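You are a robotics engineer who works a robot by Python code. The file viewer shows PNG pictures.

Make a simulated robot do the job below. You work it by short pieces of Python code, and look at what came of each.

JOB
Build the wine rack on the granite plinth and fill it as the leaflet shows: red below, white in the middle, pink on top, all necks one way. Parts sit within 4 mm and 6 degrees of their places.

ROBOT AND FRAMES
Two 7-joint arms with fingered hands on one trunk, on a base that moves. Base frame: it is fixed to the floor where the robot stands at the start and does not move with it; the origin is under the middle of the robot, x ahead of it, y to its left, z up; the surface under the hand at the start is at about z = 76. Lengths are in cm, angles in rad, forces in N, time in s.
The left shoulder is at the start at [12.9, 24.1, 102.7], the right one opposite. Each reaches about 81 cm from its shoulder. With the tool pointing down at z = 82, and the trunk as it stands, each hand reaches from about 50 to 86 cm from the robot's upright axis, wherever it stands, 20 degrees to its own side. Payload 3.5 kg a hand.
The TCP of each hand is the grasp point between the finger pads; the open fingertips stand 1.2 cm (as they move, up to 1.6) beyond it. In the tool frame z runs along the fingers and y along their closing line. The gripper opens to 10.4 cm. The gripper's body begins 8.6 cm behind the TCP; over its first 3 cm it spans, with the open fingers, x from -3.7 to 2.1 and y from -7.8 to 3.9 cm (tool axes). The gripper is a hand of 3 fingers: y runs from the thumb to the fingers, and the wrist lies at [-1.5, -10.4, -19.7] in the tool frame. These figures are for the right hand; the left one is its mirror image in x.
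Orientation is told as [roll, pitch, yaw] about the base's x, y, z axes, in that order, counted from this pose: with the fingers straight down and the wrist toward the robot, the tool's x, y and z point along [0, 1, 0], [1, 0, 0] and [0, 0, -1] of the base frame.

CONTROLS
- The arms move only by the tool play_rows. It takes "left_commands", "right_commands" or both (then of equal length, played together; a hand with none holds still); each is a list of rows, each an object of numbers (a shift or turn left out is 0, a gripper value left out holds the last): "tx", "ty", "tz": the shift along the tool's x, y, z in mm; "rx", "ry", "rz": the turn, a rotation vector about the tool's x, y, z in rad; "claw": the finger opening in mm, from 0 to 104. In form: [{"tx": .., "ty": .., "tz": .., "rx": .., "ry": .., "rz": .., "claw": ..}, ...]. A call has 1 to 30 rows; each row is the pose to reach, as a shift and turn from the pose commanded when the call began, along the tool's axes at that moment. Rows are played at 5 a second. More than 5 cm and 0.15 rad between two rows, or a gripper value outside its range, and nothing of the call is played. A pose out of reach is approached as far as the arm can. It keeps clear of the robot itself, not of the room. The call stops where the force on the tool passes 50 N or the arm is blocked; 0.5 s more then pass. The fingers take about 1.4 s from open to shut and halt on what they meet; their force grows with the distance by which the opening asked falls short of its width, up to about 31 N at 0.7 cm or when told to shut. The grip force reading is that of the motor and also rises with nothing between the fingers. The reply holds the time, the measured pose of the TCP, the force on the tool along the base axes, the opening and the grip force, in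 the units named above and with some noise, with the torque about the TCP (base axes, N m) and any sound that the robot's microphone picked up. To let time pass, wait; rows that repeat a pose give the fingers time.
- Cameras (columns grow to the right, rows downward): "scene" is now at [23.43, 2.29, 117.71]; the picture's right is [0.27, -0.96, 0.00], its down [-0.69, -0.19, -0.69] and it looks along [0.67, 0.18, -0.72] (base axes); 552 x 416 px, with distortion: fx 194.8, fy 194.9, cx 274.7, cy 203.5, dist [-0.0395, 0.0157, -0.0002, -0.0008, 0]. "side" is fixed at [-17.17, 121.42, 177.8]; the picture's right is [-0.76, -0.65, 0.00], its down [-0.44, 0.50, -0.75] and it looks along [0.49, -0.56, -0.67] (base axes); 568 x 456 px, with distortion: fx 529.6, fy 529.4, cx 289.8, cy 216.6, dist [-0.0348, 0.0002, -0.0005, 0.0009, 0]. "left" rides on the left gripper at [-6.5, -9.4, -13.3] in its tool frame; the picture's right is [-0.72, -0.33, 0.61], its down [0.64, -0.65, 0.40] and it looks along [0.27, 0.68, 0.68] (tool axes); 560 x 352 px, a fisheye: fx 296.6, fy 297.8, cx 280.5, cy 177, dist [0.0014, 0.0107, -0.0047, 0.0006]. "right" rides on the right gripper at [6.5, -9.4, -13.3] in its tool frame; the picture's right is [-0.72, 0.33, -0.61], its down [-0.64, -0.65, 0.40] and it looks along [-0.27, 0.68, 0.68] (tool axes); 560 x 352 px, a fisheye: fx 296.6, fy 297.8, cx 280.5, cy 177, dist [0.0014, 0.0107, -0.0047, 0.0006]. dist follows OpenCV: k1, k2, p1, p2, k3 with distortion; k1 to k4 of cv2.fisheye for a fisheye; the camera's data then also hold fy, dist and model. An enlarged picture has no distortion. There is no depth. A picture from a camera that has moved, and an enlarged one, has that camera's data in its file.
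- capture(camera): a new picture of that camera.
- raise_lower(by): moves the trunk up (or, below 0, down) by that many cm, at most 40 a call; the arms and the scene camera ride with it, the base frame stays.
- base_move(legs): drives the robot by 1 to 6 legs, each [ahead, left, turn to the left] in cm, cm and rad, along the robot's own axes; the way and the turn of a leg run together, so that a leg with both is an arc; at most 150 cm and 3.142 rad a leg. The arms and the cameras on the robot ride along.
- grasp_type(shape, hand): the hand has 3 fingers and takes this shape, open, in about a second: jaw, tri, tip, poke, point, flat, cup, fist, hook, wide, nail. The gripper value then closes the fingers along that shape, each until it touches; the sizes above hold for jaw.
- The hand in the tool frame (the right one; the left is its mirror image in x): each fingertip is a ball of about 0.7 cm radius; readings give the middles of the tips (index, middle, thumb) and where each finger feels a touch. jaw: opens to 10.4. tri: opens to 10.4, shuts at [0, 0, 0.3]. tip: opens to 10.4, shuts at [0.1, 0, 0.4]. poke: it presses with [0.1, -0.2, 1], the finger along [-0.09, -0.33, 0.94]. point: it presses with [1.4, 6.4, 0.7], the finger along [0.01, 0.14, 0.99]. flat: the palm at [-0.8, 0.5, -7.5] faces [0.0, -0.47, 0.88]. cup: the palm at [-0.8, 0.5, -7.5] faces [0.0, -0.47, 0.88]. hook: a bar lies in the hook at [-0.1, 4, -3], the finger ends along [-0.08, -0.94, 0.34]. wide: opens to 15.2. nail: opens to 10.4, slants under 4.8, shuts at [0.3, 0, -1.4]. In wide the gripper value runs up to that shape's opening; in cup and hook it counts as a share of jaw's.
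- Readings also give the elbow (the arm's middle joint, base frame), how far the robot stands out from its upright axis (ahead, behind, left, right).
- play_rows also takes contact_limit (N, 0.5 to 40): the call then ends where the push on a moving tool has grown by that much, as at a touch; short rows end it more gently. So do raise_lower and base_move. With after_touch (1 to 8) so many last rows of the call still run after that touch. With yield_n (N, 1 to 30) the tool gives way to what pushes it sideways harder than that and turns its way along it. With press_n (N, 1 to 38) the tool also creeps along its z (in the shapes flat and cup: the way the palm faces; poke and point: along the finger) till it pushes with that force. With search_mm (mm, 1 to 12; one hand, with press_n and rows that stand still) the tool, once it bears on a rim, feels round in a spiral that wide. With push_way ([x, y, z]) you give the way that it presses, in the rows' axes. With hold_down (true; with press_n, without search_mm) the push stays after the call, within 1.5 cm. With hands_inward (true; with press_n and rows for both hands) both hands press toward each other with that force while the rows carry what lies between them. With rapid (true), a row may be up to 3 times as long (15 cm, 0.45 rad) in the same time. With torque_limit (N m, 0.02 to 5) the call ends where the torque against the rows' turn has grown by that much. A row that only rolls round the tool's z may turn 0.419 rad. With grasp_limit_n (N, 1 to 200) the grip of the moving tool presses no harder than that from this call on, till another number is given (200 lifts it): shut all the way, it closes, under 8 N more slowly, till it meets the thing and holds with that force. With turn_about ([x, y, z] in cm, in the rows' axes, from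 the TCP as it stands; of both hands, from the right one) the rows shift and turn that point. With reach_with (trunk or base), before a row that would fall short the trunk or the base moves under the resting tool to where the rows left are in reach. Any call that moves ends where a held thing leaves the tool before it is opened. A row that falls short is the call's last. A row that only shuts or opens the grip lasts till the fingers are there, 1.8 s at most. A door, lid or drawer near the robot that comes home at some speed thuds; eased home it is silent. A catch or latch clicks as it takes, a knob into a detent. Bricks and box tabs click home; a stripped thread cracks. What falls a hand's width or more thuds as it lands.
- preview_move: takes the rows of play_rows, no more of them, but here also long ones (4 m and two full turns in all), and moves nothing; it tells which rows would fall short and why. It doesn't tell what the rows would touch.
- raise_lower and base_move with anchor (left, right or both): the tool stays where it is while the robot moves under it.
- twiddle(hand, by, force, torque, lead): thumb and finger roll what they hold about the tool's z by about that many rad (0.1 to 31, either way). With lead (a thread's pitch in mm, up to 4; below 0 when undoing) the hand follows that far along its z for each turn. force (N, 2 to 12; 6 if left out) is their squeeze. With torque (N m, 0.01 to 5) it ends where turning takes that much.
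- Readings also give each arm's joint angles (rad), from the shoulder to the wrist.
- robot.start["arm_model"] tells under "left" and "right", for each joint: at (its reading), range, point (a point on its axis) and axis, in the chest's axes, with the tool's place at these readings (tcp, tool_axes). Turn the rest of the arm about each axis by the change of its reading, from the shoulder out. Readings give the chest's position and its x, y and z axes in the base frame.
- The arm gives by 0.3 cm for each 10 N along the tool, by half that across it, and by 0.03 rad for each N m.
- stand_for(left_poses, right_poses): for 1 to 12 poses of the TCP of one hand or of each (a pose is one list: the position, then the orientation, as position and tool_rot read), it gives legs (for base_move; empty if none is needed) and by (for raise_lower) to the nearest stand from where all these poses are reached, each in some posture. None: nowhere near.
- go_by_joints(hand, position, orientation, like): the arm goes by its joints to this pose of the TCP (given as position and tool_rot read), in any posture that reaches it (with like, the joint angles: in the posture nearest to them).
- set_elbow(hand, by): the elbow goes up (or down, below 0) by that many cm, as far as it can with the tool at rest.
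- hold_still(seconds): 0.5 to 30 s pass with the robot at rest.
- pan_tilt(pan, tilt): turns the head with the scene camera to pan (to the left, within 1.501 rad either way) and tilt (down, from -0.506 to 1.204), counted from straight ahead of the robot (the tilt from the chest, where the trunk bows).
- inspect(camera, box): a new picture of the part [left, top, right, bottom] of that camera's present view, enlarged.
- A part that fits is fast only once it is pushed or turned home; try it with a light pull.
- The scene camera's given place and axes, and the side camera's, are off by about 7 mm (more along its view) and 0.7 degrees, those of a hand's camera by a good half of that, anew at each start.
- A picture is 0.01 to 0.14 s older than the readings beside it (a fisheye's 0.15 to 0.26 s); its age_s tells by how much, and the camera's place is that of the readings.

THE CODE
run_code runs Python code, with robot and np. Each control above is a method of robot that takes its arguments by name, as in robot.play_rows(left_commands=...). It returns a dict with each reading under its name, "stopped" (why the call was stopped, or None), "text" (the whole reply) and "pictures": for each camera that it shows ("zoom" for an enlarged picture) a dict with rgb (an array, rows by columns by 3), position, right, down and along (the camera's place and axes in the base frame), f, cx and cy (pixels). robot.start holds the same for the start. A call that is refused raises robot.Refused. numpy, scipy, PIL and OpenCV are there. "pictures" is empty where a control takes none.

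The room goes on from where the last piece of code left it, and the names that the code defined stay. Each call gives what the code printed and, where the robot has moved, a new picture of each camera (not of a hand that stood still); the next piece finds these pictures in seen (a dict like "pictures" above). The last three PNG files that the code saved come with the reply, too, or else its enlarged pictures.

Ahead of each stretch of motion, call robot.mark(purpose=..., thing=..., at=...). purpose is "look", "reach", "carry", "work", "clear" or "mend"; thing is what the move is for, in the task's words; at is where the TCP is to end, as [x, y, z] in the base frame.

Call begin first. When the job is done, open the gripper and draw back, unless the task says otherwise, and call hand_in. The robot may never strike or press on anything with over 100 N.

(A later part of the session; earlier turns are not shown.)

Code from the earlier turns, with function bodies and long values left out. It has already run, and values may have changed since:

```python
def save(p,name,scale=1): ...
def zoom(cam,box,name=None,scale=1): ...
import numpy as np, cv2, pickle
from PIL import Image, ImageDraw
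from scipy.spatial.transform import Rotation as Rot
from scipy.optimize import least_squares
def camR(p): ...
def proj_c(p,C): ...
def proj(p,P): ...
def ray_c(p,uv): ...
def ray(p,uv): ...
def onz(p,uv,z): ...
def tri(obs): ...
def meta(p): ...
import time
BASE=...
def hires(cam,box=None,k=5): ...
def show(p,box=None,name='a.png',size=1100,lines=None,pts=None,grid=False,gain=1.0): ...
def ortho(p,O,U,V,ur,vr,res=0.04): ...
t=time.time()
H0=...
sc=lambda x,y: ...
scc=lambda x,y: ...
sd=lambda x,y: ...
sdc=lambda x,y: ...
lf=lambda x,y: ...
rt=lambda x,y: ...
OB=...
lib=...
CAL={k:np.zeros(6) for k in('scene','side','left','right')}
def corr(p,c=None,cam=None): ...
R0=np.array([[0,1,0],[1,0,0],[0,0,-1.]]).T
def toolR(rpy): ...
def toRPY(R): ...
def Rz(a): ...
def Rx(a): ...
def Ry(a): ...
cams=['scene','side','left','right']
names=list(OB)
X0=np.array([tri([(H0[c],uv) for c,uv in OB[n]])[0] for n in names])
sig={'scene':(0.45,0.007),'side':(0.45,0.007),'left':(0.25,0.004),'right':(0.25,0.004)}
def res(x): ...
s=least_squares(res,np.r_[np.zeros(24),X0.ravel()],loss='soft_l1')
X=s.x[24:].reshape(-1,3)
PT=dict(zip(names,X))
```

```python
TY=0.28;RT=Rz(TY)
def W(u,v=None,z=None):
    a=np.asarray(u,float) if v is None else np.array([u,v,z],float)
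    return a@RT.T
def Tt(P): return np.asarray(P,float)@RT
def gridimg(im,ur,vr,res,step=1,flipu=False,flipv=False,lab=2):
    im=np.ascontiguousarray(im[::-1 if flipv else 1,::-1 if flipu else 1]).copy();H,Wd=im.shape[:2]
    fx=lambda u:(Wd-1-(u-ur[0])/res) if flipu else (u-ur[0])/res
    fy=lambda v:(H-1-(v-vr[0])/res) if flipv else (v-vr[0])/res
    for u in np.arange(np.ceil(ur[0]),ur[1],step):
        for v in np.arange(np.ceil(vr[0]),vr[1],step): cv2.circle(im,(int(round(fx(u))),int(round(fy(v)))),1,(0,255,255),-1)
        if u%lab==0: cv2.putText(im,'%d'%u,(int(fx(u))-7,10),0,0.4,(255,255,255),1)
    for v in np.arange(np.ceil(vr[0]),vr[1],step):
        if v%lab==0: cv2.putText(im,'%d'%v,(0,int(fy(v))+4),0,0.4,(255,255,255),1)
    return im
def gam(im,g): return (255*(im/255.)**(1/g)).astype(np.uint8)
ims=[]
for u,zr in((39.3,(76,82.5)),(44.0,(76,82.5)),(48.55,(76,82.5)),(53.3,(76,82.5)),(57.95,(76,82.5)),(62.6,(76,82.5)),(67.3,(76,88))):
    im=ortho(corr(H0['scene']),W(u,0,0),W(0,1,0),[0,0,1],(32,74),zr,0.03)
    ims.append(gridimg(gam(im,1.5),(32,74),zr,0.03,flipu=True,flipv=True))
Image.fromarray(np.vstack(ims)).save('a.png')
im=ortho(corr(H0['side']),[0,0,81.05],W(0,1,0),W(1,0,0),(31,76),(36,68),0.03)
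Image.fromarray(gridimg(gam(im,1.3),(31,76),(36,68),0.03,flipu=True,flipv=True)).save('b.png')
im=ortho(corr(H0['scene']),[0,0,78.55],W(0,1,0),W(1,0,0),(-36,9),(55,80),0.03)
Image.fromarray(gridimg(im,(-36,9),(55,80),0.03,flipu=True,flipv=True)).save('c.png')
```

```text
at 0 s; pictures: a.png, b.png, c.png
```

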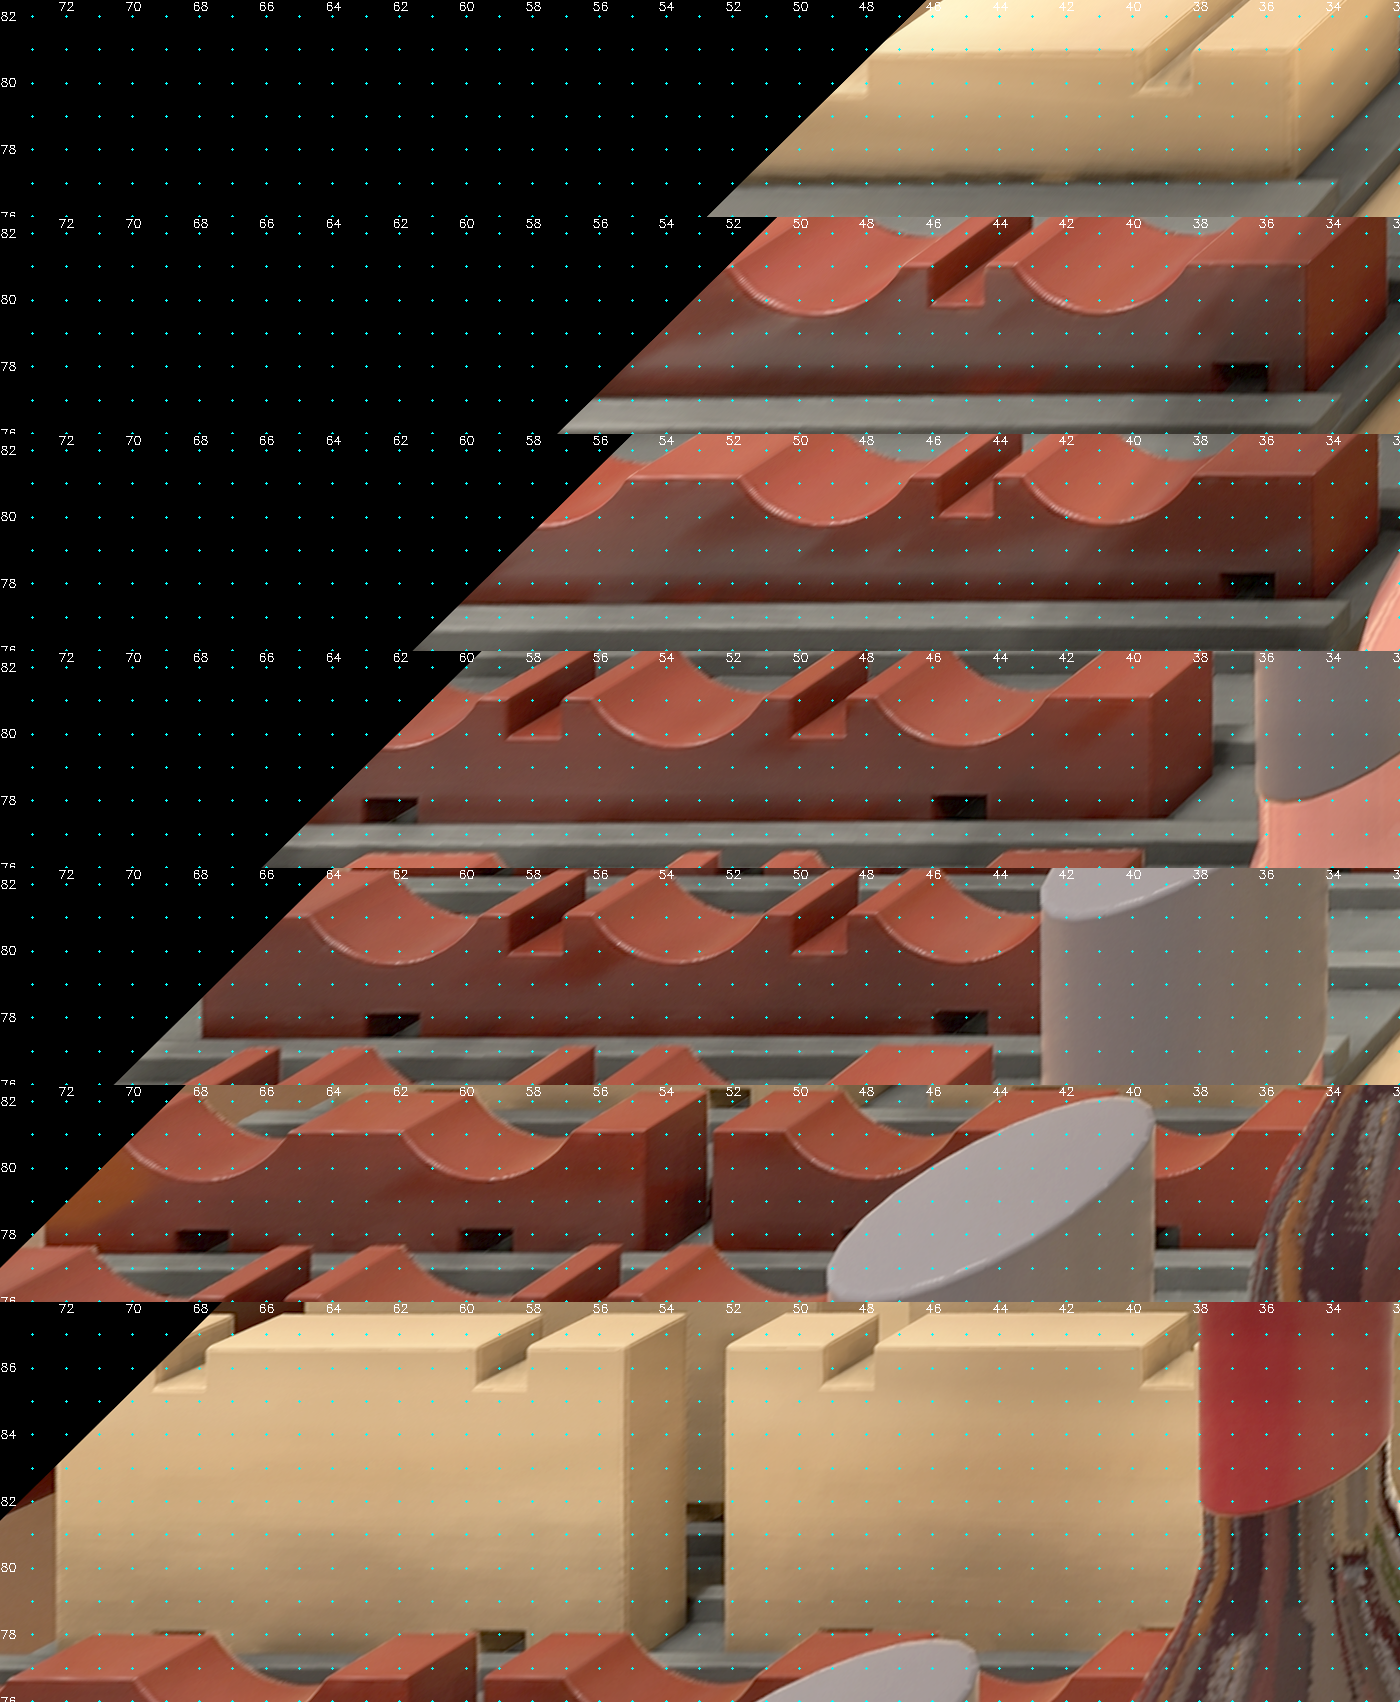

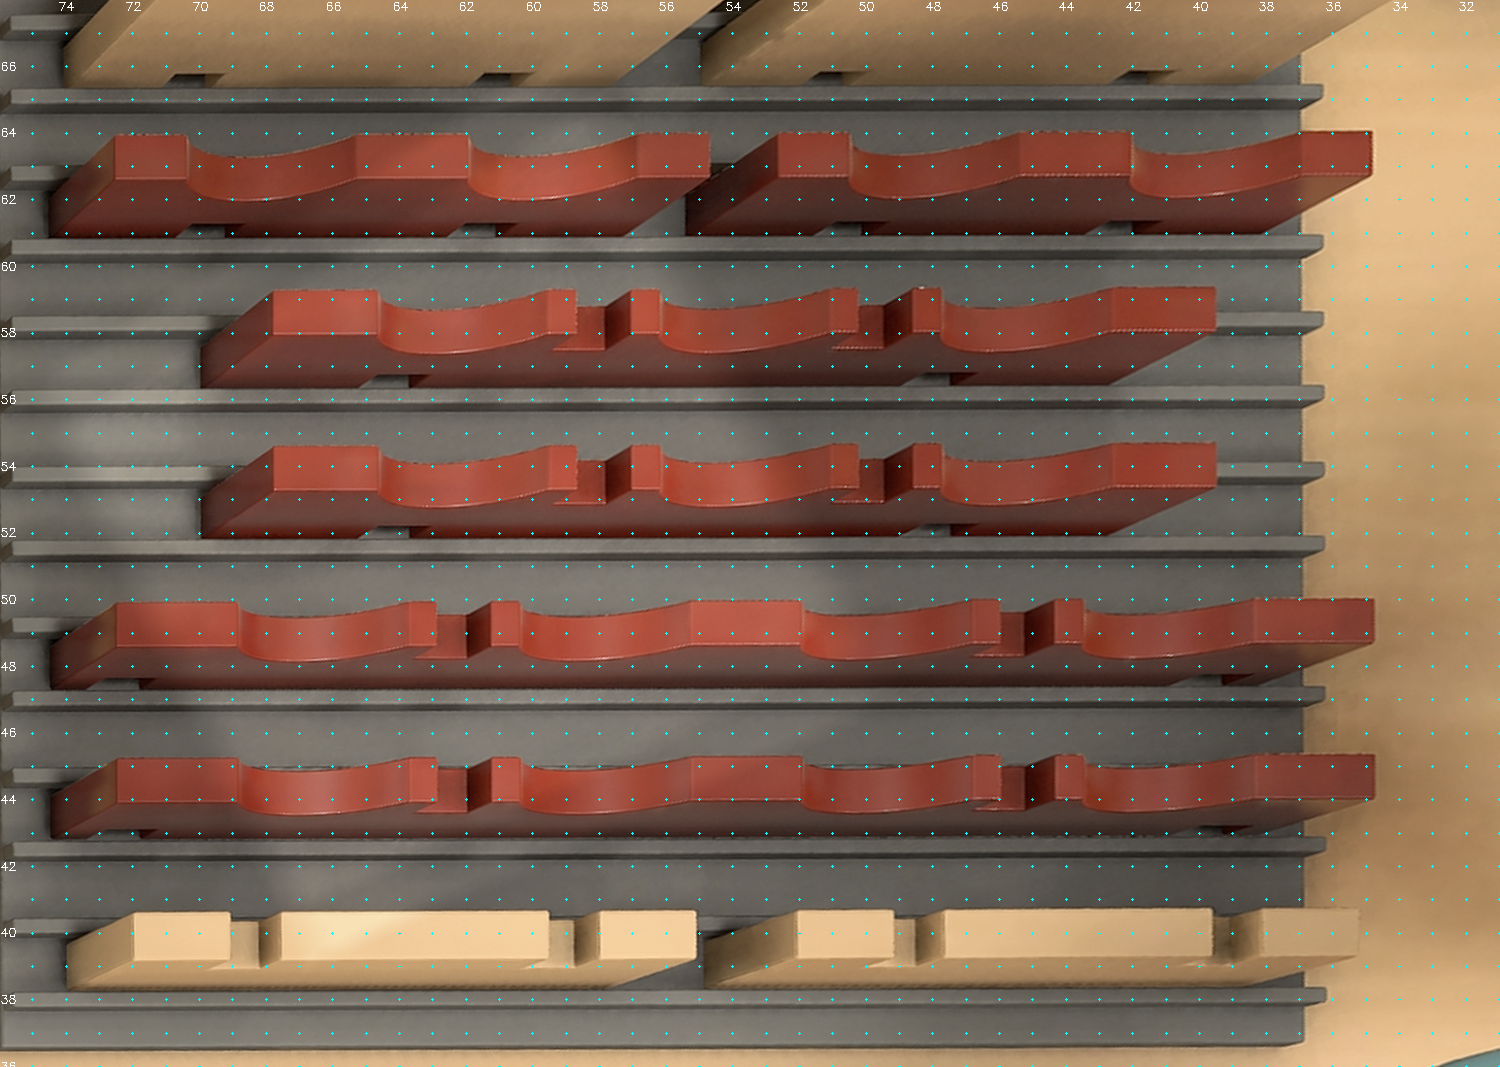

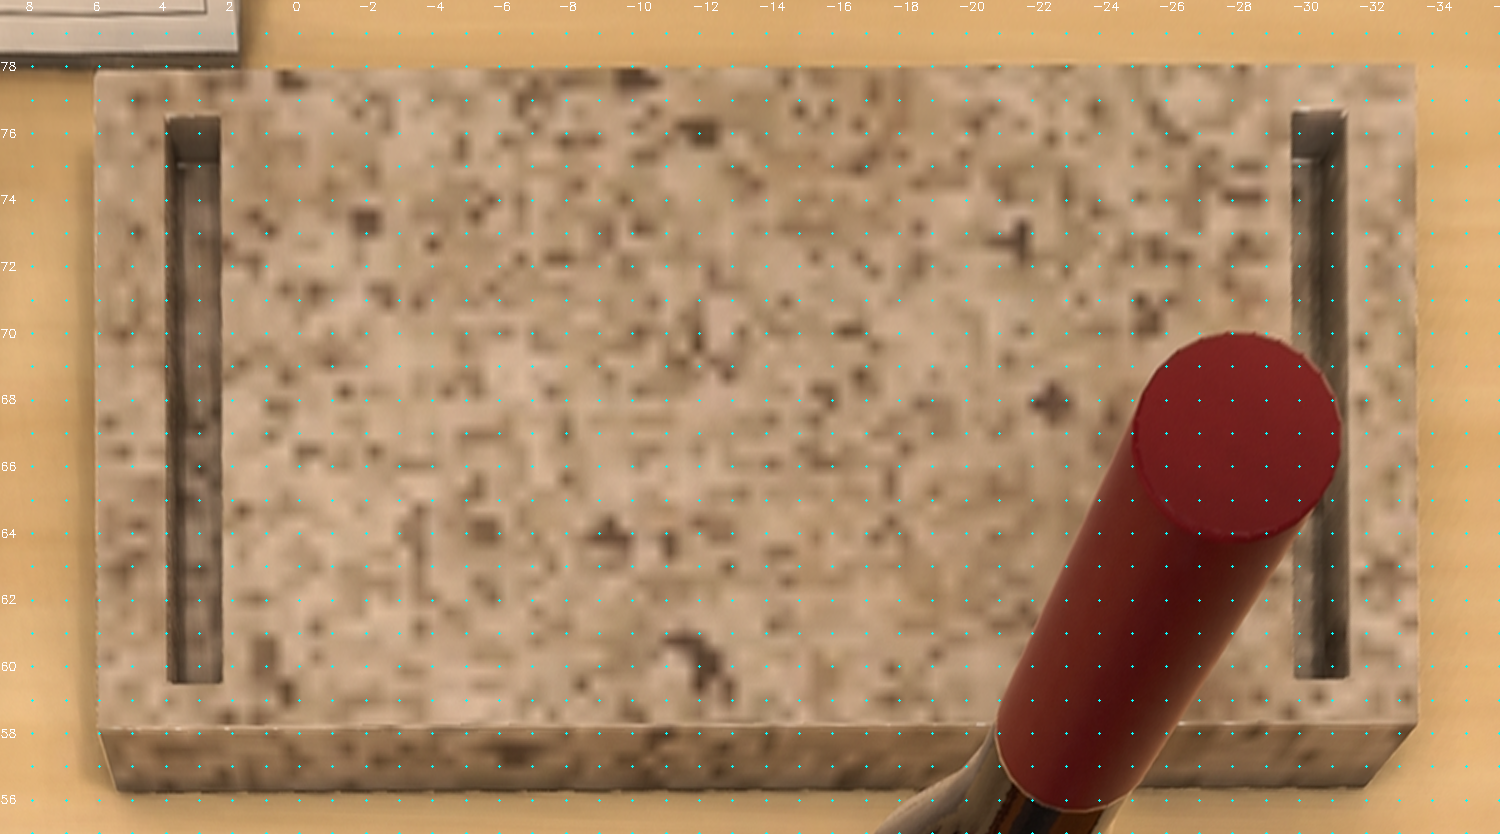

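```python
lib=r'''
AM=robot.start['arm_model']
def rotm(a,t):
    a=np.asarray(a,float);a=a/np.linalg.norm(a);K=np.array([[0,-a[2],a[1]],[a[2],0,-a[0]],[-a[1],a[0],0]]);return np.eye(3)+np.sin(t)*K+(1-np.cos(t))*K@K
def fk(h,q):
    m=AM[h];R=np.eye(3);t=np.zeros(3);pts=[];ax=[]
    for i in range(7):
        p=np.array(m['point'][i]);a=np.array(m['axis'][i]);pts.append(R@p+t);ax.append(R@a)
        Ri=rotm(a,q[i]-m['at'][i]);t=R@(p-Ri@p)+t;R=R@Ri
    TA=np.array(m['tool_axes']).T;u,s,vt=np.linalg.svd(TA)
    return R@np.array(m['tcp'])+t,R@(u@vt),np.array(pts),np.array(ax)
def chest_of(r): 
    A=np.array(r['chest axes']).T;u,s,vt=np.linalg.svd(A);return np.array(r['chest position']),u@vt
def handcaps(h,w=10.4):
    s=1 if h=='right' else -1;y=w/2+0.7
    C=[([-1.5,-10.4,-19.7],[-1.5,-7.1,-15.3],4.3),([-1.5,-7.1,-15.3],[-1.3,-5.2,-12.7],3.6),([-1.0,-4.0,-11.3],[-0.4,1.5,-7.6],2.3),
       ([5.5,-10.2,-14.3],[6.3,-9.6,-13.5],2.2)]
    for x in(0.6,-1.1):
        k=[x,2.6,-6.6];m=[x,2.6+(y-2.6)*0.75+0.9,-3.2];C+=[(k,m,1.05),(m,[x,y,0.35],0.8)]
    b=[-0.3,-3.2,-9.0];m=[0,-3.2+(-y+3.2)*0.6-0.6,-4.2];C+=[(b,m,1.6),(m,[0,-y,0.25],0.9)]
    return [(np.array(a)*[s,1,1],np.array(b)*[s,1,1],r) for a,b,r in C]
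def handcaps_w(h,p,R,w): return [(p+R@a,p+R@b,r) for a,b,r in handcaps(h,w)]
def armcaps_w(h,q,ch):
    _,_,P,_=fk(h,q);P=P@ch[1].T+ch[0]
    return [(P[1],P[3],5.0),(P[3],P[4],5.2),(P[4],P[5],4.6)]
def caplines(p,caps):
    L=[]
    for a,b,r in caps:
        for c in(a,b):
            d=c-p['position'];d/=np.linalg.norm(d);e1=np.cross(d,[0.1,0.2,1]);e1/=np.linalg.norm(e1);e2=np.cross(d,e1);t=np.linspace(0,2*np.pi,25)[:,None]
            L.append(c+r*(np.cos(t)*e1+np.sin(t)*e2))
        n=np.cross(b-a,a-p['position']);n/=np.linalg.norm(n)
        L+=[np.array([a+r*n,b+r*n]),np.array([a-r*n,b-r*n])]
    return L
'''
open('lib3.py','w').write(lib); exec(lib)
st=robot.start;ch=chest_of(st)
for h in('left','right'):
    p,R,P,A=fk(h,st[h+'_joint angles']);print(ch[0]+ch[1]@p,st[h+'_position'],ch[0]+ch[1]@P[3],st[h+'_elbow'],R.T@(P[5]-p))
    q=np.array(st[h+'_joint angles']);
    for e in(0.035,0.3,0.5,0.8,1.2,2.5):
        q[3]=e;P=fk(h,q)[2];print(e,np.linalg.norm(P[5]-P[1]).round(1),end='; ')
    print()
HS=hires('side',[300,0,568,456],3);c=corr(HS)
caps=[]
for h in('left','right'): caps+=handcaps_w(h,np.array(st[h+'_position']),toolR(st[h+'_tool_rot']),10.4)+armcaps_w(h,st[h+'_joint angles'],ch)
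t=np.linspace(0,2*np.pi,50);L=caplines(c,caps)
for z in(5,15,25): L.append((np.c_[24*np.cos(t),24*np.sin(t),z+0*t],(255,255,0)))
for z in(-35,-20,0,5): L.append(((np.array([[10,15,z],[10,-15,z],[-10,-15,z],[-10,15,z],[10,15,z]])@ch[1].T+ch[0]),(255,0,255)))
show(c,name='a.png',size=1500,lines=L)
c=corr(H0['side']);show(c,[1300,0,2100,1000],name='b.png',size=1300,lines=caplines(c,caps))
c=corr(H0['left']);show(c,[0,500,2800,2400],name='c.png',size=1200,lines=caplines(c,handcaps_w('left',np.array(st['left_position']),toolR(st['left_tool_rot']),10.4)[4:]))
```

```text
[ 34.32   45.329 105.915] [34.2, 45.3, 105.94] [ 12.166  54.349 101.386] [12.24, 54.24, 101.2] [  1.514 -10.441 -19.724]
0.035 58.1; 0.3 58.2; 0.5 57.6; 0.8 55.7; 1.2 51.1; 2.5 23.9; 
[ 49.93    7.392 110.387] [49.83, 7.3, 110.44] [ 39.521 -18.495 116.393] [39.48, -18.43, 116.62] [ -1.517 -10.445 -19.722]
0.035 58.1; 0.3 58.2; 0.5 57.6; 0.8 55.7; 1.2 51.1; 2.5 23.8;
at 0 s; pictures: a.png, b.png, c.png
```

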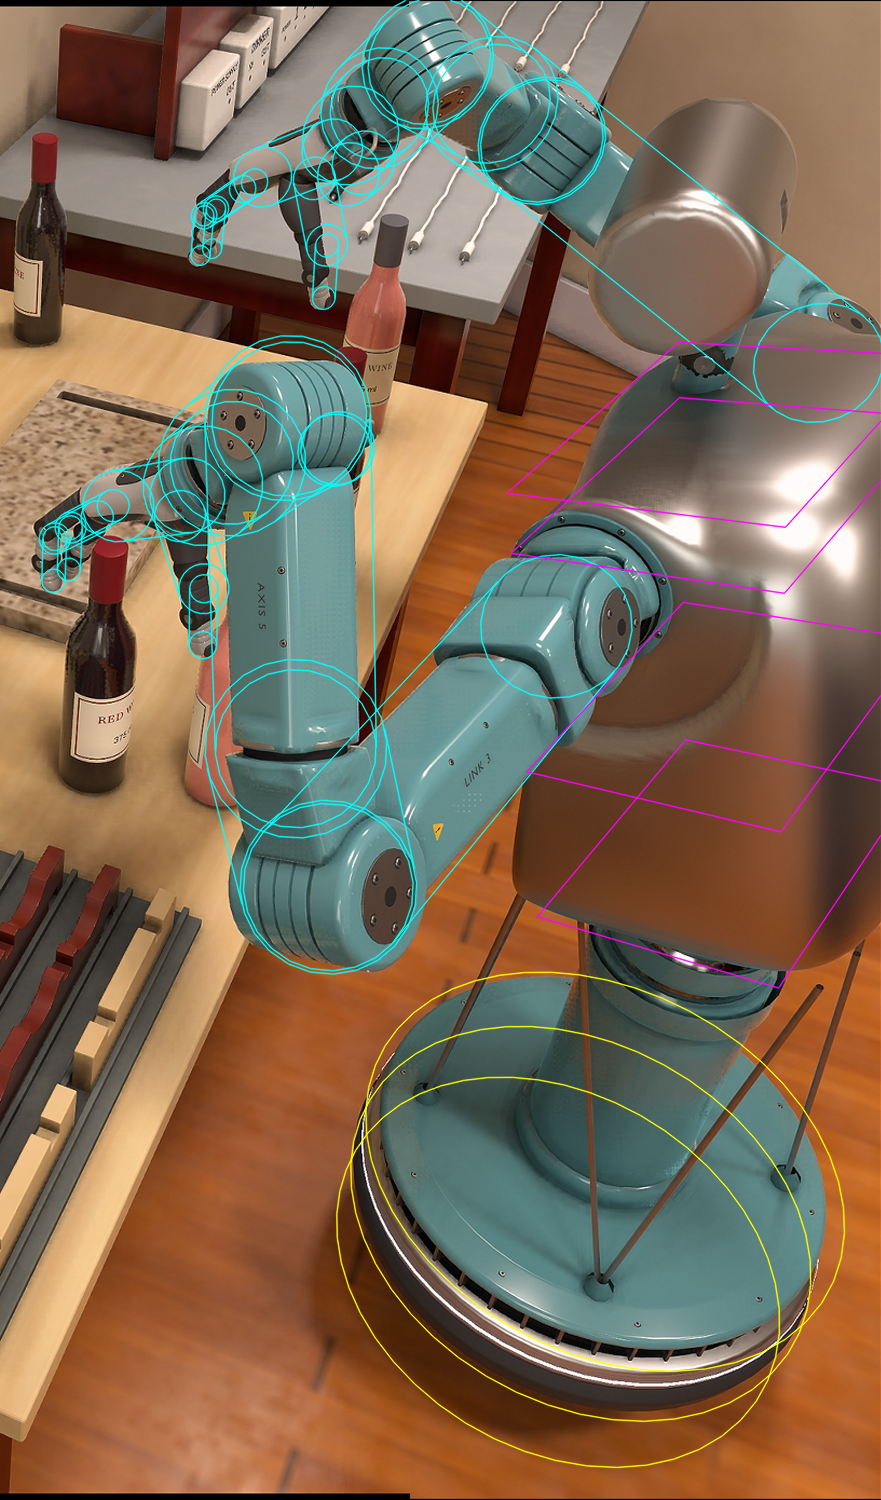

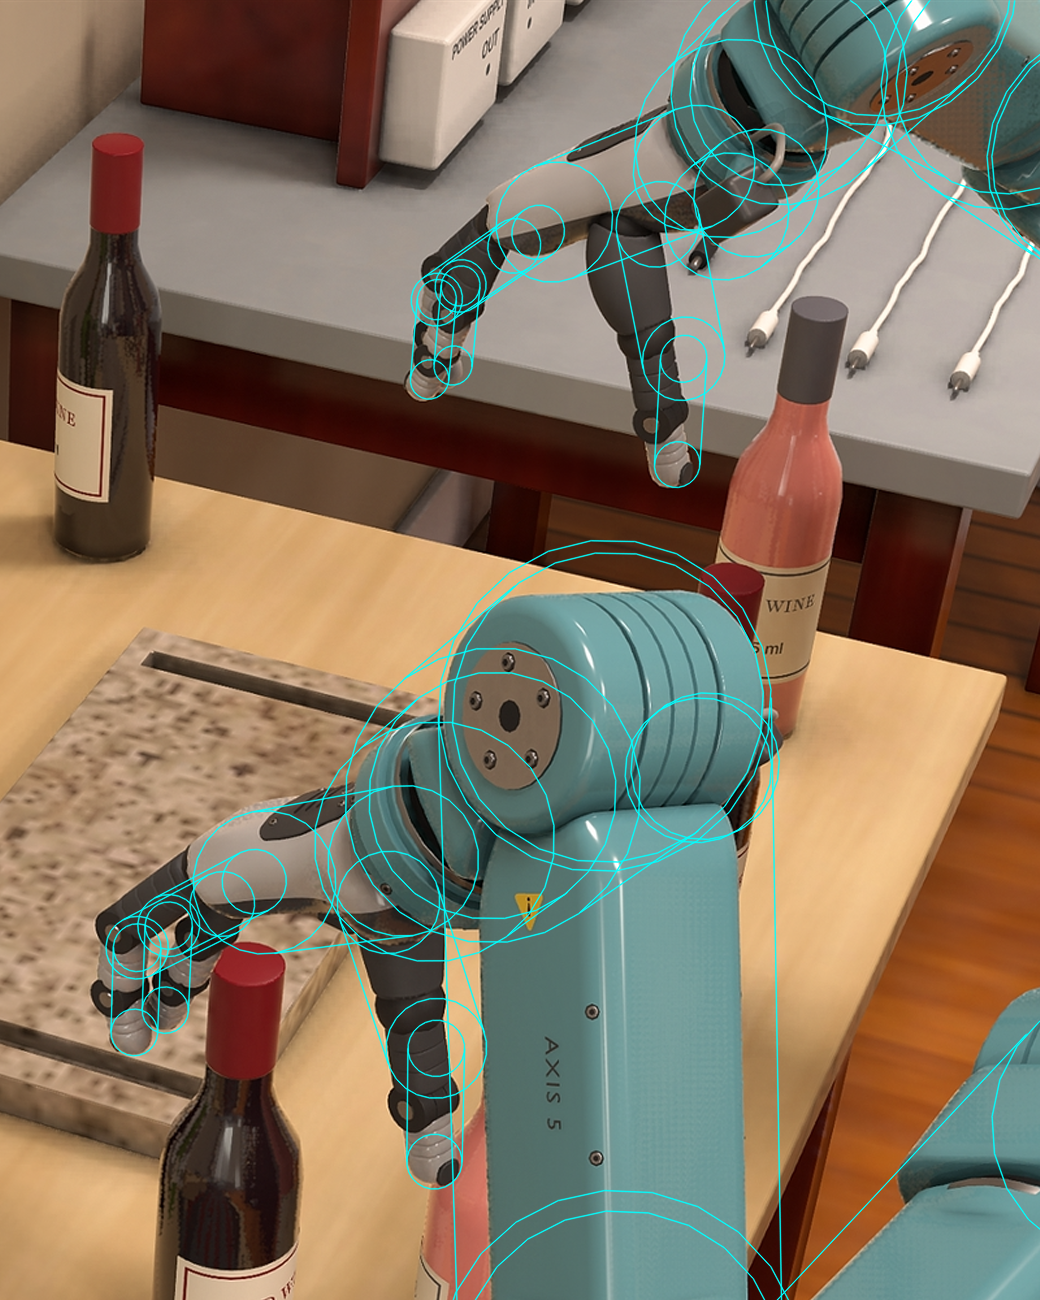

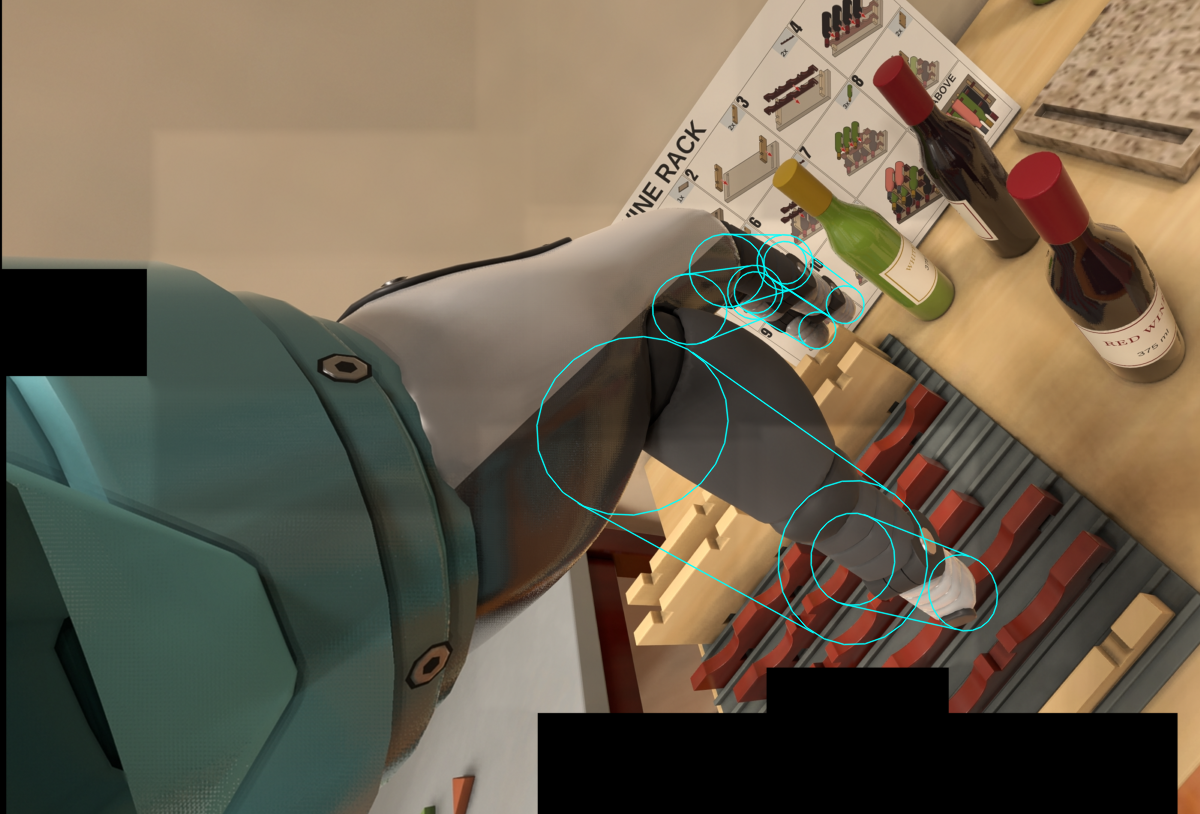

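```python
lib=r'''
from scipy.ndimage import map_coordinates
DIM=dict(t=1.39,Lf=16.9,Hf=4.4,Hr=4.4,Hb=9.95,a=4.77,nw=1.6,nd=1.22,p=8.45,nwr=1.65,ndr=1.22,LL=37.75,LM=28.25,LS=17.8,cw=2.55,cd=1.45,
         PL=39.5,PW=19.7,PH=2.4,gl=17.1,gw=1.65,gd=1.2,br=2.9,cr=1.48,bh=23.9,ch=4.9)
def profile(kind,D):
    p=D['p'];a=D['a']
    L,H,bn,tn,cr,nw,nd={'foot':(D['Lf'],D['Hf'],[],[-a,a],[],D['nw'],D['nd']),'board':(D['Lf'],D['Hb'],[-a,a],[-a,a],[],D['nw'],D['nd']),
      'long':(D['LL'],D['Hr'],[-2*p,2*p],[-p,p],[-1.5*p,-.5*p,.5*p,1.5*p],D['nwr'],D['ndr']),
      'mid':(D['LM'],D['Hr'],[-p,p],[-.5*p,.5*p],[-p,0,p],D['nwr'],D['ndr']),'short':(D['LS'],D['Hr'],[-.5*p,.5*p],[],[-.5*p,.5*p],D['nwr'],D['ndr'])}[kind]
    V=[(-L/2,0,1)]
    for c in bn: V+=[(c-nw/2,0,1),(c-nw/2,nd,1),(c+nw/2,nd,1),(c+nw/2,0,1)]
    V+=[(L/2,0,1),(L/2,H,1)]
    for c,k in sorted([(c,'n') for c in tn]+[(c,'c') for c in cr],reverse=True):
        if k=='n': V+=[(c+nw/2,H,1),(c+nw/2,H-nd,1),(c-nw/2,H-nd,1),(c-nw/2,H,1)]
        else:
            R=(D['cw']**2+D['cd']**2)/(2*D['cd']);A=np.arcsin(D['cw']/R)
            for i,t in enumerate(np.linspace(A,-A,11)): V.append((c+R*np.sin(t),H-D['cd']+R-R*np.cos(t),i in(0,10)))
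    V.append((-L/2,H,1));return np.array(V,float)
def edges(kind,D):
    E=[]
    if kind=='plinth':
        def rect(cx,w,l,z,sg,zn):
            Q=np.array([[cx-w/2,-l/2,z],[cx+w/2,-l/2,z],[cx+w/2,l/2,z],[cx-w/2,l/2,z]]);N=np.array([[0,-1,0],[1,0,0],[0,1,0],[-1,0,0.]])*sg
            for i in range(4): E.append((Q[i],Q[(i+1)%4],N[i]+[0,0,zn]))
            return Q,N
        Q,N=rect(0,D['PL'],D['PW'],0,1,1)
        for i in range(4): E.append((Q[i],Q[i]-[0,0,D['PH']],N[i]+N[i-1]))
        for s in(-1,1): rect(s*2*D['p'],D['gw'],D['gl'],0,-1,1)
        return E
    V=profile(kind,D);n=len(V);t=D['t']/2
    for i in range(n):
        a,b,c=V[i],V[(i+1)%n],V[i-1];d=(b-a)[:2];d/=np.linalg.norm(d);d0=(a-c)[:2];d0/=np.linalg.norm(d0)
        for s in(-1,1): E.append((np.array([a[0],s*t,a[1]]),np.array([b[0],s*t,b[1]]),np.array([d[1],s,-d[0]])))
        if a[2]: E.append((np.array([a[0],-t,a[1]]),np.array([a[0],t,a[1]]),np.array([d[1]+d0[1],0,-d[0]-d0[0]])))
    return E
_ns={};_sc={}
def samples(kind,D):
    key=(kind,tuple(D.values()))
    if key in _sc: return _sc[key]
    E=edges(kind,D)
    if kind not in _ns: _ns[kind]=[max(1,int(np.linalg.norm(b-a)/(0.3 if np.linalg.norm(b-a)<2.5 else 0.45))) for a,b,_ in E]
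    P=[];T=[];N=[]
    for (a,b,nn),k in zip(E,_ns[kind]):
        l=np.linalg.norm(b-a);m=min(0.3,l/2);s=np.linspace(m,l-m,k)/l if k>1 else np.array([.5])
        P.append(a+(b-a)*s[:,None]);T.append(np.tile((b-a)/l,(k,1)));N.append(np.tile(nn,(k,1)))
    if len(_sc)>400: _sc.clear()
    _sc[key]=(np.vstack(P),np.vstack(T),np.vstack(N));return _sc[key]
def brad(z,D): return np.interp(z,[0,14.6,15.6,17.6,18.6,24],[D['br'],D['br'],D['br']-0.15,1.6,D['cr'],D['cr']])
def bsamples(D,o):
    P=[];T=[];N=[];az=np.arctan2(o[1],o[0]);d=np.hypot(o[0],o[1])
    for r,zs in((D['br'],np.arange(1,14.1,0.4)),(D['cr'],D['bh']-np.arange(0.4,4.5,0.3))):
        for s in(-1,1):
            a=az+s*np.arccos(min(1,r/d));e=np.array([np.cos(a),np.sin(a),0])
            for z in zs: P.append(e*r+[0,0,z]);T.append([0,0,1]);N.append(e*2)
    for a in np.linspace(0,2*np.pi,28,endpoint=False):
        e=np.array([np.cos(a),np.sin(a),0]);tt=[-e[1],e[0],0]
        P+=[e*D['cr']+[0,0,D['bh']],e*D['cr']+[0,0,D['bh']-D['ch']]];T+=[tt,tt];N+=[e+[0,0,1],e*2]
    return np.array(P),np.array(T,float),np.array(N)
_mk={}
def bbox(kind):
    D=DIM
    if kind=='plinth': return np.array([-D['PL']/2,-D['PW']/2,-D['PH']]),np.array([D['PL']/2,D['PW']/2,0])
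    if kind=='bottle': return np.array([-D['br'],-D['br'],0]),np.array([D['br'],D['br'],D['bh']])
    V=profile(kind,D);return np.array([V[:,0].min(),-D['t']/2,0]),np.array([V[:,0].max(),D['t']/2,V[:,1].max()])
def pmask(kind):
    key=(kind,tuple(np.round(list(DIM.values()),2)))
    if key not in _mk:
        V=profile(kind,DIM);m=np.zeros((700,2200),np.uint8);cv2.fillPoly(m,[np.round(((V[:,:2]+[22,2])/0.02)*8).astype(np.int32)],1,8,3);m=cv2.erode(m,np.ones((3,3),np.uint8))
        from scipy.ndimage import distance_transform_edt as edt
        _mk[key]=(m>0,(edt(m==0)-edt(m>0))*0.02)
    return _mk[key]
def inside(kind,P):
    D=DIM
    if kind=='plinth': return ~((np.abs(np.abs(P[...,0])-2*D['p'])<D['gw']/2)&(np.abs(P[...,1])<D['gl']/2)&(P[...,2]>-D['gd']))
    if kind=='bottle': return np.hypot(P[...,0],P[...,1])<brad(P[...,2],D)
    m=pmask(kind)[0];return m[np.clip(((P[...,2]+2)/0.02+.5).astype(int),0,699),np.clip(((P[...,0]+22)/0.02+.5).astype(int),0,2199)]
def occl(X,o,kind,R,t):
    A=(X-t)@R;d=(o-t)@R-A;lo,hi=bbox(kind);d=np.where(np.abs(d)<1e-9,1e-9,d)
    t1=(lo-A)/d;t2=(hi-A)/d;a=np.maximum(np.minimum(t1,t2).max(1),0);b=np.minimum(np.maximum(t1,t2).min(1),1);hit=b>a;out=np.zeros(len(X),bool)
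    if hit.any():
        s=a[hit,None]+(b-a)[hit,None]*np.linspace(.02,.98,30);out[hit]=inside(kind,A[hit,None]+d[hit,None]*s[...,None]).any(1)
    return out
def segdist(p1,q1,p2,q2):
    d1=q1-p1;d2=q2-p2;r=p1-p2;a=(d1*d1).sum(-1)+1e-12;e=(d2*d2).sum(-1)+1e-12;f=(d2*r).sum(-1);c=(d1*r).sum(-1);b=(d1*d2).sum(-1)
    s=np.clip((b*f-c*e)/(a*e-b*b+1e-9),0,1);t=np.clip((b*s+f)/e,0,1);s=np.clip((b*t-c)/a,0,1)
    return np.linalg.norm(p1+d1*s[...,None]-p2-d2*t[...,None],axis=-1)
def handcaps(h,w=10.4):
    s=1 if h=='right' else -1;y=w/2+0.7
    C=[([-1.5,-10.4,-19.7],[-1.5,-10.4,-19.6],5.3),([-1.5,-8.5,-17.2],[-1.3,-5.6,-13.2],3.7),([-0.8,-3.6,-11.3],[-0.3,1.5,-7.9],2.4),
       ([5.3,-10.4,-14.5],[6.0,-9.9,-14.],2.0)]
    for x in(0.6,-1.1):
        k=[x,2.9,-7.2];m=[x,3.6+(y-1.4)*0.6,-3.6];C+=[(k,m,1.05),(m,[x,y,0.35],0.78)]
    b=np.array([-0.2,-1.9,-8.2]);tp=np.array([0,-y,0.25]);m=b+(tp-b)*0.4+[0,-0.15*(6-y)*0.5,0];m2=b+(tp-b)*0.78+[0,-0.15*(6-y),0]
    C+=[(b,m,1.65),(m,m2,1.1),(m2,tp,0.8)]
    return [(np.array(a)*[s,1,1],np.array(b)*[s,1,1],r) for a,b,r in C]
def robocaps(r,cam=None):
    C=[];ch=chest_of(r)
    for h in('left','right'):
        c=handcaps_w(h,np.array(r[h+'_position']),toolR(r[h+'_tool_rot']),r[h+'_grip_width'])
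        C+=(c[2:3]+c[4:]) if cam==h else c+armcaps_w(h,r[h+'_joint angles'],ch)
    return C
def wpose(ob,v):
    if ob.get('hand'):
        p,R=v['tool'][ob['hand']];return R@ob['R'],p+R@ob['t']
    return ob['R'],ob['t']
def vcam(v): return corr(v,CAL[v['cam']]+v.get('dv',np.zeros(6)))
def locs(ob,v,c,D):
    if ob['kind']=='bottle':
        R,t=wpose(ob,v);return bsamples(D,(c['position']-t)@R)
    return samples(ob['kind'],D)
def visible(v,name,c=None,margin=0.25):
    c=c or vcam(v);ob=v['objs'][name];R,t=wpose(ob,v);P,T,N=locs(ob,v,c,DIM);X=P@R.T+t;Xo=X+0.035*N@R.T;o=c['position']
    uv=proj(c,X);H,Wd=v['rgb'].shape[:2];ok=(uv[:,0]>8)&(uv[:,1]>8)&(uv[:,0]<Wd-8)&(uv[:,1]<H-8)&((X-o)@c['along']>2)
    ii=np.where(ok)[0]
    if 'valid' not in v: v['valid']=cv2.erode((v['rgb'].max(2)>0).astype(np.uint8),np.ones((15,15),np.uint8))>0
    ok[ii]=v['valid'][uv[ii,1].astype(int),uv[ii,0].astype(int)]
    if ob.get('zmin') is not None: ok&=X[:,2]>ob['zmin']
    for n2,o2 in v['objs'].items():
        ii=np.where(ok)[0]
        if len(ii)==0: break
        ok[ii]=~occl(Xo[ii],o,o2['kind'],*wpose(o2,v))
    for a,b,r in v.get('caps',[]):
        ii=np.where(ok)[0]
        if len(ii)==0: break
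        ok[ii]=segdist(Xo[ii],o[None],a[None],b[None])>r+margin
    return ok
def detect(v,name,rad_cm,minpx=2.5):
    c=vcam(v);ob=v['objs'][name];R,t=wpose(ob,v);P,T,N=locs(ob,v,c,DIM);ok=visible(v,name,c);ii=np.where(ok)[0]
    if len(ii)==0: return None
    X=P[ii]@R.T+t;uv=proj(c,X);tg=proj(c,X+0.05*T[ii]@R.T)-uv;dep=(X-c['position'])@c['along'];ppc=c['f']/dep
    l=np.linalg.norm(tg,axis=1);good=l/0.05/ppc>0.15;tg/=l[:,None]+1e-9;n=np.c_[-tg[:,1],tg[:,0]]
    rad=np.clip(rad_cm*ppc,minpx,60);K=int(np.ceil(rad.max()))+4;s=np.arange(-K,K+.1,0.5)
    if 'fl' not in v: v['fl']=cv2.GaussianBlur(np.sqrt(v['rgb'].astype(np.float32)/255),(0,0),0.8)
    pr=0
    for w in(-3,-1.5,0,1.5,3):
        q=(uv[:,None]+n[:,None]*s[None,:,None]+tg[:,None]*w).astype(np.float32);pr=pr+cv2.remap(v['fl'],q[...,0],q[...,1],cv2.INTER_LINEAR,borderMode=cv2.BORDER_REPLICATE)/5
    from scipy.ndimage import gaussian_filter1d as gf
    g=np.linalg.norm(gf(pr,2.0,axis=1,order=1),axis=2)*2
    pk=np.zeros_like(g,bool);pk[:,1:-1]=(g[:,1:-1]>=g[:,:-2])&(g[:,1:-1]>g[:,2:])
    scv=np.sqrt(g)*pk*np.exp(-0.5*(s[None]/(0.7*rad[:,None]))**2)*(np.abs(s[None])<=rad[:,None]);j=np.clip(scv.argmax(1),1,len(s)-2);k=np.arange(len(j))
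    a,b,cc=g[k,j-1],g[k,j],g[k,j+1];off=s[j]+0.5*np.clip(0.5*(a-cc)/(a-2*b+cc-1e-12),-1,1)
    good&=(scv.max(1)>0)&(b>0.006)
    return dict(i=ii[good],n=n[good],uv=(uv+n*off[:,None])[good],w=np.clip(b[good]/0.025,0.2,1),ppc=ppc[good],nvis=len(ii))
def fit(views,free,use=None,cal={},dims={},rads=(0.5,0.35,0.25,0.15,0.1,0.1),verbose=True,vsig=(0.03,0.0008)):
    """free: list of (ob, sigma6); priors about the start values"""
    blocks={};n=0;sg=[]
    def add(k,s):
        nonlocal n;blocks[k]=slice(n,n+len(s));n+=len(s);sg.extend(s)
    for ob,s in free: add(('o',id(ob)),s)
    for cm,s in cal.items(): add(('c',cm),[s[0]]*3+[s[1]]*3)
    for d,s in dims.items(): add(('d',d),[s])
    for v in views:
        v.setdefault('dv',np.zeros(6));s=v.get('sig',vsig);add(('v',id(v)),[s[0]]*3+[s[1]]*3)
    sg=np.maximum(np.array(sg,float),1e-7);x=np.zeros(n)
    for v in views: x[blocks[('v',id(v))]]=v['dv']
    for rad in rads:
        DT=[(v,nm,detect(v,nm,rad)) for v in views for nm in v['objs'] if (use is None or nm in use) and nm not in v.get('skip',())]
        DT=[d for d in DT if d[2] is not None and len(d[2]['i'])>2]
        for it in range(3):
            A=np.diag(1/sg**2);b=-x/sg**2;stat={}
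            for v,nm,d in DT:
                c=vcam(v);Rc=camR(c);ob=v['objs'][nm];R,t=wpose(ob,v);P=locs(ob,v,c,DIM)[0][d['i']];X=P@R.T+t;C=(X-c['position'])@Rc
                r=((proj_c(c,C)-d['uv'])*d['n']).sum(1);z=C[:,2]
                G=c['f']/z[:,None]*np.c_[d['n'],-(d['n']*C[:,:2]).sum(1)/z];Gw=G@Rc.T;cols=[];J=[]
                def put(k,j):
                    if k in blocks: cols.extend(range(blocks[k].start,blocks[k].stop));J.append(j)
                jc=np.c_[-G,np.cross(G,C)];put(('v',id(v)),jc);put(('c',v['cam']),jc)
                Rp=v['tool'][ob['hand']][1] if ob.get('hand') else np.eye(3)
                put(('o',id(ob)),np.c_[Gw@Rp,np.cross(X-t,Gw)@Rp])
                for dn in dims:
                    D2=dict(DIM);D2[dn]+=0.01;dP=(locs(ob,v,c,D2)[0][d['i']]-P)/0.01
                    if np.abs(dP).max()>1e-6: put(('d',dn),((dP@R.T)*Gw).sum(1)[:,None])
                J=np.hstack(J);s0=np.hypot(0.7,0.012*d['ppc']);k=np.maximum(s0*1.2,0.3*rad*d['ppc']*(rad>0.11))
                w=d['w']/(1+(r/k)**2)/(s0*2.5)**2*min(1,(150/len(r))**0.5)
                A[np.ix_(cols,cols)]+=J.T@(J*w[:,None]);b[cols]-=J.T@(w*r);stat[(v.get('tag',v['cam']),nm)]=(len(r),d['nvis'],np.median(np.abs(r/d['ppc']))*10)
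            dx=np.linalg.solve(A,b);x+=dx
            for ob,s in free:
                e=dx[blocks[('o',id(ob))]];ob['t']=ob['t']+e[:3];ob['R']=Rot.from_rotvec(e[3:]).as_matrix()@ob['R']
            for cm in cal: CAL[cm]=CAL[cm]+dx[blocks[('c',cm)]]
            for dn in dims: DIM[dn]+=float(dx[blocks[('d',dn)]][0])
            for v in views: v['dv']=v['dv']+dx[blocks[('v',id(v))]]
    cov=np.linalg.inv(A)
    for ob,s in free: ob['sd']=np.sqrt(np.diag(cov)[blocks[('o',id(ob))]])
    if verbose:
        for tg in dict.fromkeys(k[0] for k in stat): print(tg,' '.join('%s:%d/%d %.2f'%(k[1],*s) for k,s in stat.items() if k[0]==tg))
    return x,blocks
def overlay(v,names=None,around=None,pad=3,name='a.png',size=1200,gain=1.2,box=None,draw=True):
    c=vcam(v);L=[];U=[]
    for nm in (names or v['objs']):
        ob=v['objs'][nm];R,t=wpose(ob,v);P,T,N=locs(ob,v,c,DIM);ok=visible(v,nm,c)
        X=P@R.T+t;Tw=T@R.T
        if draw:
            for x,tt in zip(X[ok],Tw[ok]): L.append((np.array([x-0.07*tt,x+0.07*tt]),(0,255,0) if ob.get('hand') else (0,255,255)))
        if around is None or (isinstance(around,(list,tuple)) and nm in around): U.append(X)
    if box is None:
        U=np.vstack(U) if U else np.atleast_2d(around);uv=proj(c,U);m=pad*c['f']/np.mean((U-c['position'])@c['along']);H,Wd=v['rgb'].shape[:2]
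        box=np.r_[np.maximum(uv.min(0)-m,0),np.minimum(uv.max(0)+m,[Wd,H])]
    return show(c,box,name=name,size=size,lines=L,gain=gain)
def part(kind,u,v,z,yaw=np.pi/2,**k): return dict(kind=kind,R=Rz(TY+yaw),t=W(u,v,z),**k)
def tpose(ob):
    e=Rot.from_matrix(RT.T@ob['R']).as_euler('xyz');return np.r_[Tt(ob['t']),np.degrees(e)]
'''
open('lib4.py','w').write(lib); exec(lib)
ZT=76.67
OBJ=dict(plinth=part('plinth',68.1,-13.75,78.55))
for n,k,u,v in(('F1','foot',39.98,43.6),('F2','foot',39.92,63.55),('L1','long',44.68,53.65),('L2','long',49.33,53.65),('M1','mid',54.0,53.65),('M2','mid',58.65,53.65),
  ('S1','short',63.38,43.7),('S2','short',63.3,63.6),('B1','board',67.98,43.65),('B2','board',67.98,63.63),('B3','board',72.63,43.65),('B4','board',72.63,63.63)):
    OBJ[n]=part(k,u,v,ZT,zmin=77.6)
for n in('W1','W2','W3','R1','R2','R3','R4','P1','P2'): OBJ[n]=dict(kind='bottle',R=np.eye(3),t=np.r_[PT[n][:2],76.05])
for k,v in H0.items():
    v['objs']=dict(OBJ);v['caps']=robocaps(robot.start,k);v['tag']=k+'0';v['dv']=np.zeros(6);v['sig']=(0.01,0.0003)
free=[(o,[.3,.3,.2,1e-6,1e-6,1e-6 if o['kind']=='bottle' else 0.01]) for o in OBJ.values()]
t=time.time()
fit(list(H0.values()),free,cal={k:(0.2,0.004) for k in CAL},dims={k:0.1 for k in DIM if k not in('gd','PH')},rads=(0.35,0.25,0.15,0.1,0.1))
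print(time.time()-t);print({k:round(v,3) for k,v in DIM.items()});print(CAL)
for n,o in OBJ.items(): print(n,tpose(o))
overlay(H0['scene'],name='a.png',size=1700);overlay(H0['side'],name='b.png',size=1500);overlay(H0['left'],name='c.png',size=1500)
```

```text
scene0 plinth:422/423 0.15 F1:101/103 0.37 L1:162/162 0.18 L2:190/190 0.12 M1:212/215 0.12 M2:203/205 0.12 S1:114/115 0.13 S2:130/130 0.14 B1:123/123 0.24 B2:148/151 0.28 B3:123/123 0.26 B4:142/143 0.24 W1:130/139 0.42 W2:112/121 0.30 W3:128/138 0.40 R1:133/139 0.33 R2:114/118 0.25 R3:134/139 0.28 R4:132/138 0.30 P1:127/138 0.29 P2:128/138 0.18
side0 plinth:253/255 0.15 F1:148/148 0.29 F2:151/151 0.26 L1:360/360 0.14 L2:359/360 0.13 M1:289/290 0.11 M2:290/290 0.11 S1:181/181 0.15 S2:180/181 0.13 B1:200/201 0.23 B2:202/203 0.16 B3:177/178 0.16 B4:180/185 0.16 W1:129/138 0.30 W2:128/138 0.40 W3:109/117 0.16 R1:131/139 0.31 R2:70/133 0.49 R4:136/139 0.45 P1:7/32 0.22 P2:101/108 0.25
left0 plinth:415/423 0.34 F1:48/81 0.48 L1:67/158 0.44 L2:27/99 0.14 M1:21/77 0.61 M2:72/168 0.33 S1:39/90 0.23 S2:42/139 0.30 B1:75/104 0.34 B2:33/125 0.56 B3:47/69 0.50 B4:25/82 0.51 W1:131/139 0.29 W2:20/36 0.43 R1:114/120 0.33 R2:133/139 0.18 R3:27/27 0.52 P1:127/138 0.19
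right0 plinth:369/371 0.17 B1:21/21 0.19 B3:55/57 0.19 W1:97/101 0.24 W2:127/138 0.36 W3:90/98 0.30 R1:133/138 0.18 R2:32/33 0.16 R3:61/66 0.26 P1:14/17 0.72 P2:114/124 0.29
16.37001657485962
{'t': 1.373, 'Lf': 16.922, 'Hf': 4.374, 'Hr': 4.116, 'Hb': 9.776, 'a': 4.783, 'nw': 1.515, 'nd': 1.24, 'p': 8.456, 'nwr': 1.636, 'ndr': 1.201, 'LL': 37.689, 'LM': 28.273, 'LS': 17.831, 'cw': 2.561, 'cd': 1.466, 'PL': 39.704, 'PW': 19.814, 'PH': 2.4, 'gl': 17.072, 'gw': 1.674, 'gd': 1.2, 'br': 2.86, 'cr': 1.385, 'bh': 23.85, 'ch': 4.989}
{'scene': array([ 0.161, -0.218,  0.456,  0.002,  0.006,  0.013]), 'side': array([-0.199, -0.055,  0.09 , -0.002,  0.002, -0.012]), 'left': array([ 0.068, -0.082, -0.364,  0.004, -0.006,  0.001]), 'right': array([-0.295,  0.315,  0.145,  0.008, -0.008,  0.001])}
plinth [ 68.15  -13.736  78.306  -0.     -0.     90.078]
F1 [39.986 43.639 76.584 -0.     0.    90.164]
F2 [39.912 63.595 76.652 -0.    -0.    90.116]
L1 [44.657 53.601 76.819  0.     0.    90.141]
L2 [49.338 53.616 76.809  0.     0.    90.154]
M1 [54.016 53.635 76.805  0.     0.    90.169]
M2 [58.697 53.644 76.799 -0.    -0.    90.179]
S1 [63.402 43.699 76.782 -0.    -0.    90.158]
S2 [63.353 63.603 76.777 -0.    -0.    90.164]
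B1 [68.078 43.709 76.713 -0.     0.    90.206]
B2 [68.01  63.631 76.722 -0.    -0.    90.147]
B3 [72.746 43.728 76.706 -0.     0.    90.116]
B4 [72.691 63.641 76.706 -0.    -0.    90.11 ]
W1 [ 73.77   27.088  76.071  -0.     -0.    -16.043]
W2 [ 91.014 -15.877  75.995  -0.     -0.    -16.043]
W3 [ 93.592 -30.832  76.005   0.     -0.    -16.043]
R1 [ 69.941  16.577  76.031   0.      0.    -16.043]
R2 [ 51.892  21.074  75.997   0.      0.    -16.043]
R3 [ 43.051 -15.089  76.093   0.      0.    -16.043]
R4 [ 85.666 -45.283  76.008  -0.     -0.    -16.043]
P1 [ 41.689  17.935  75.964   0.     -0.    -16.043]
P2 [ 46.376 -42.763  76.085  -0.      0.    -16.043]
at 0 s; pictures: a.png, b.png, c.png
```

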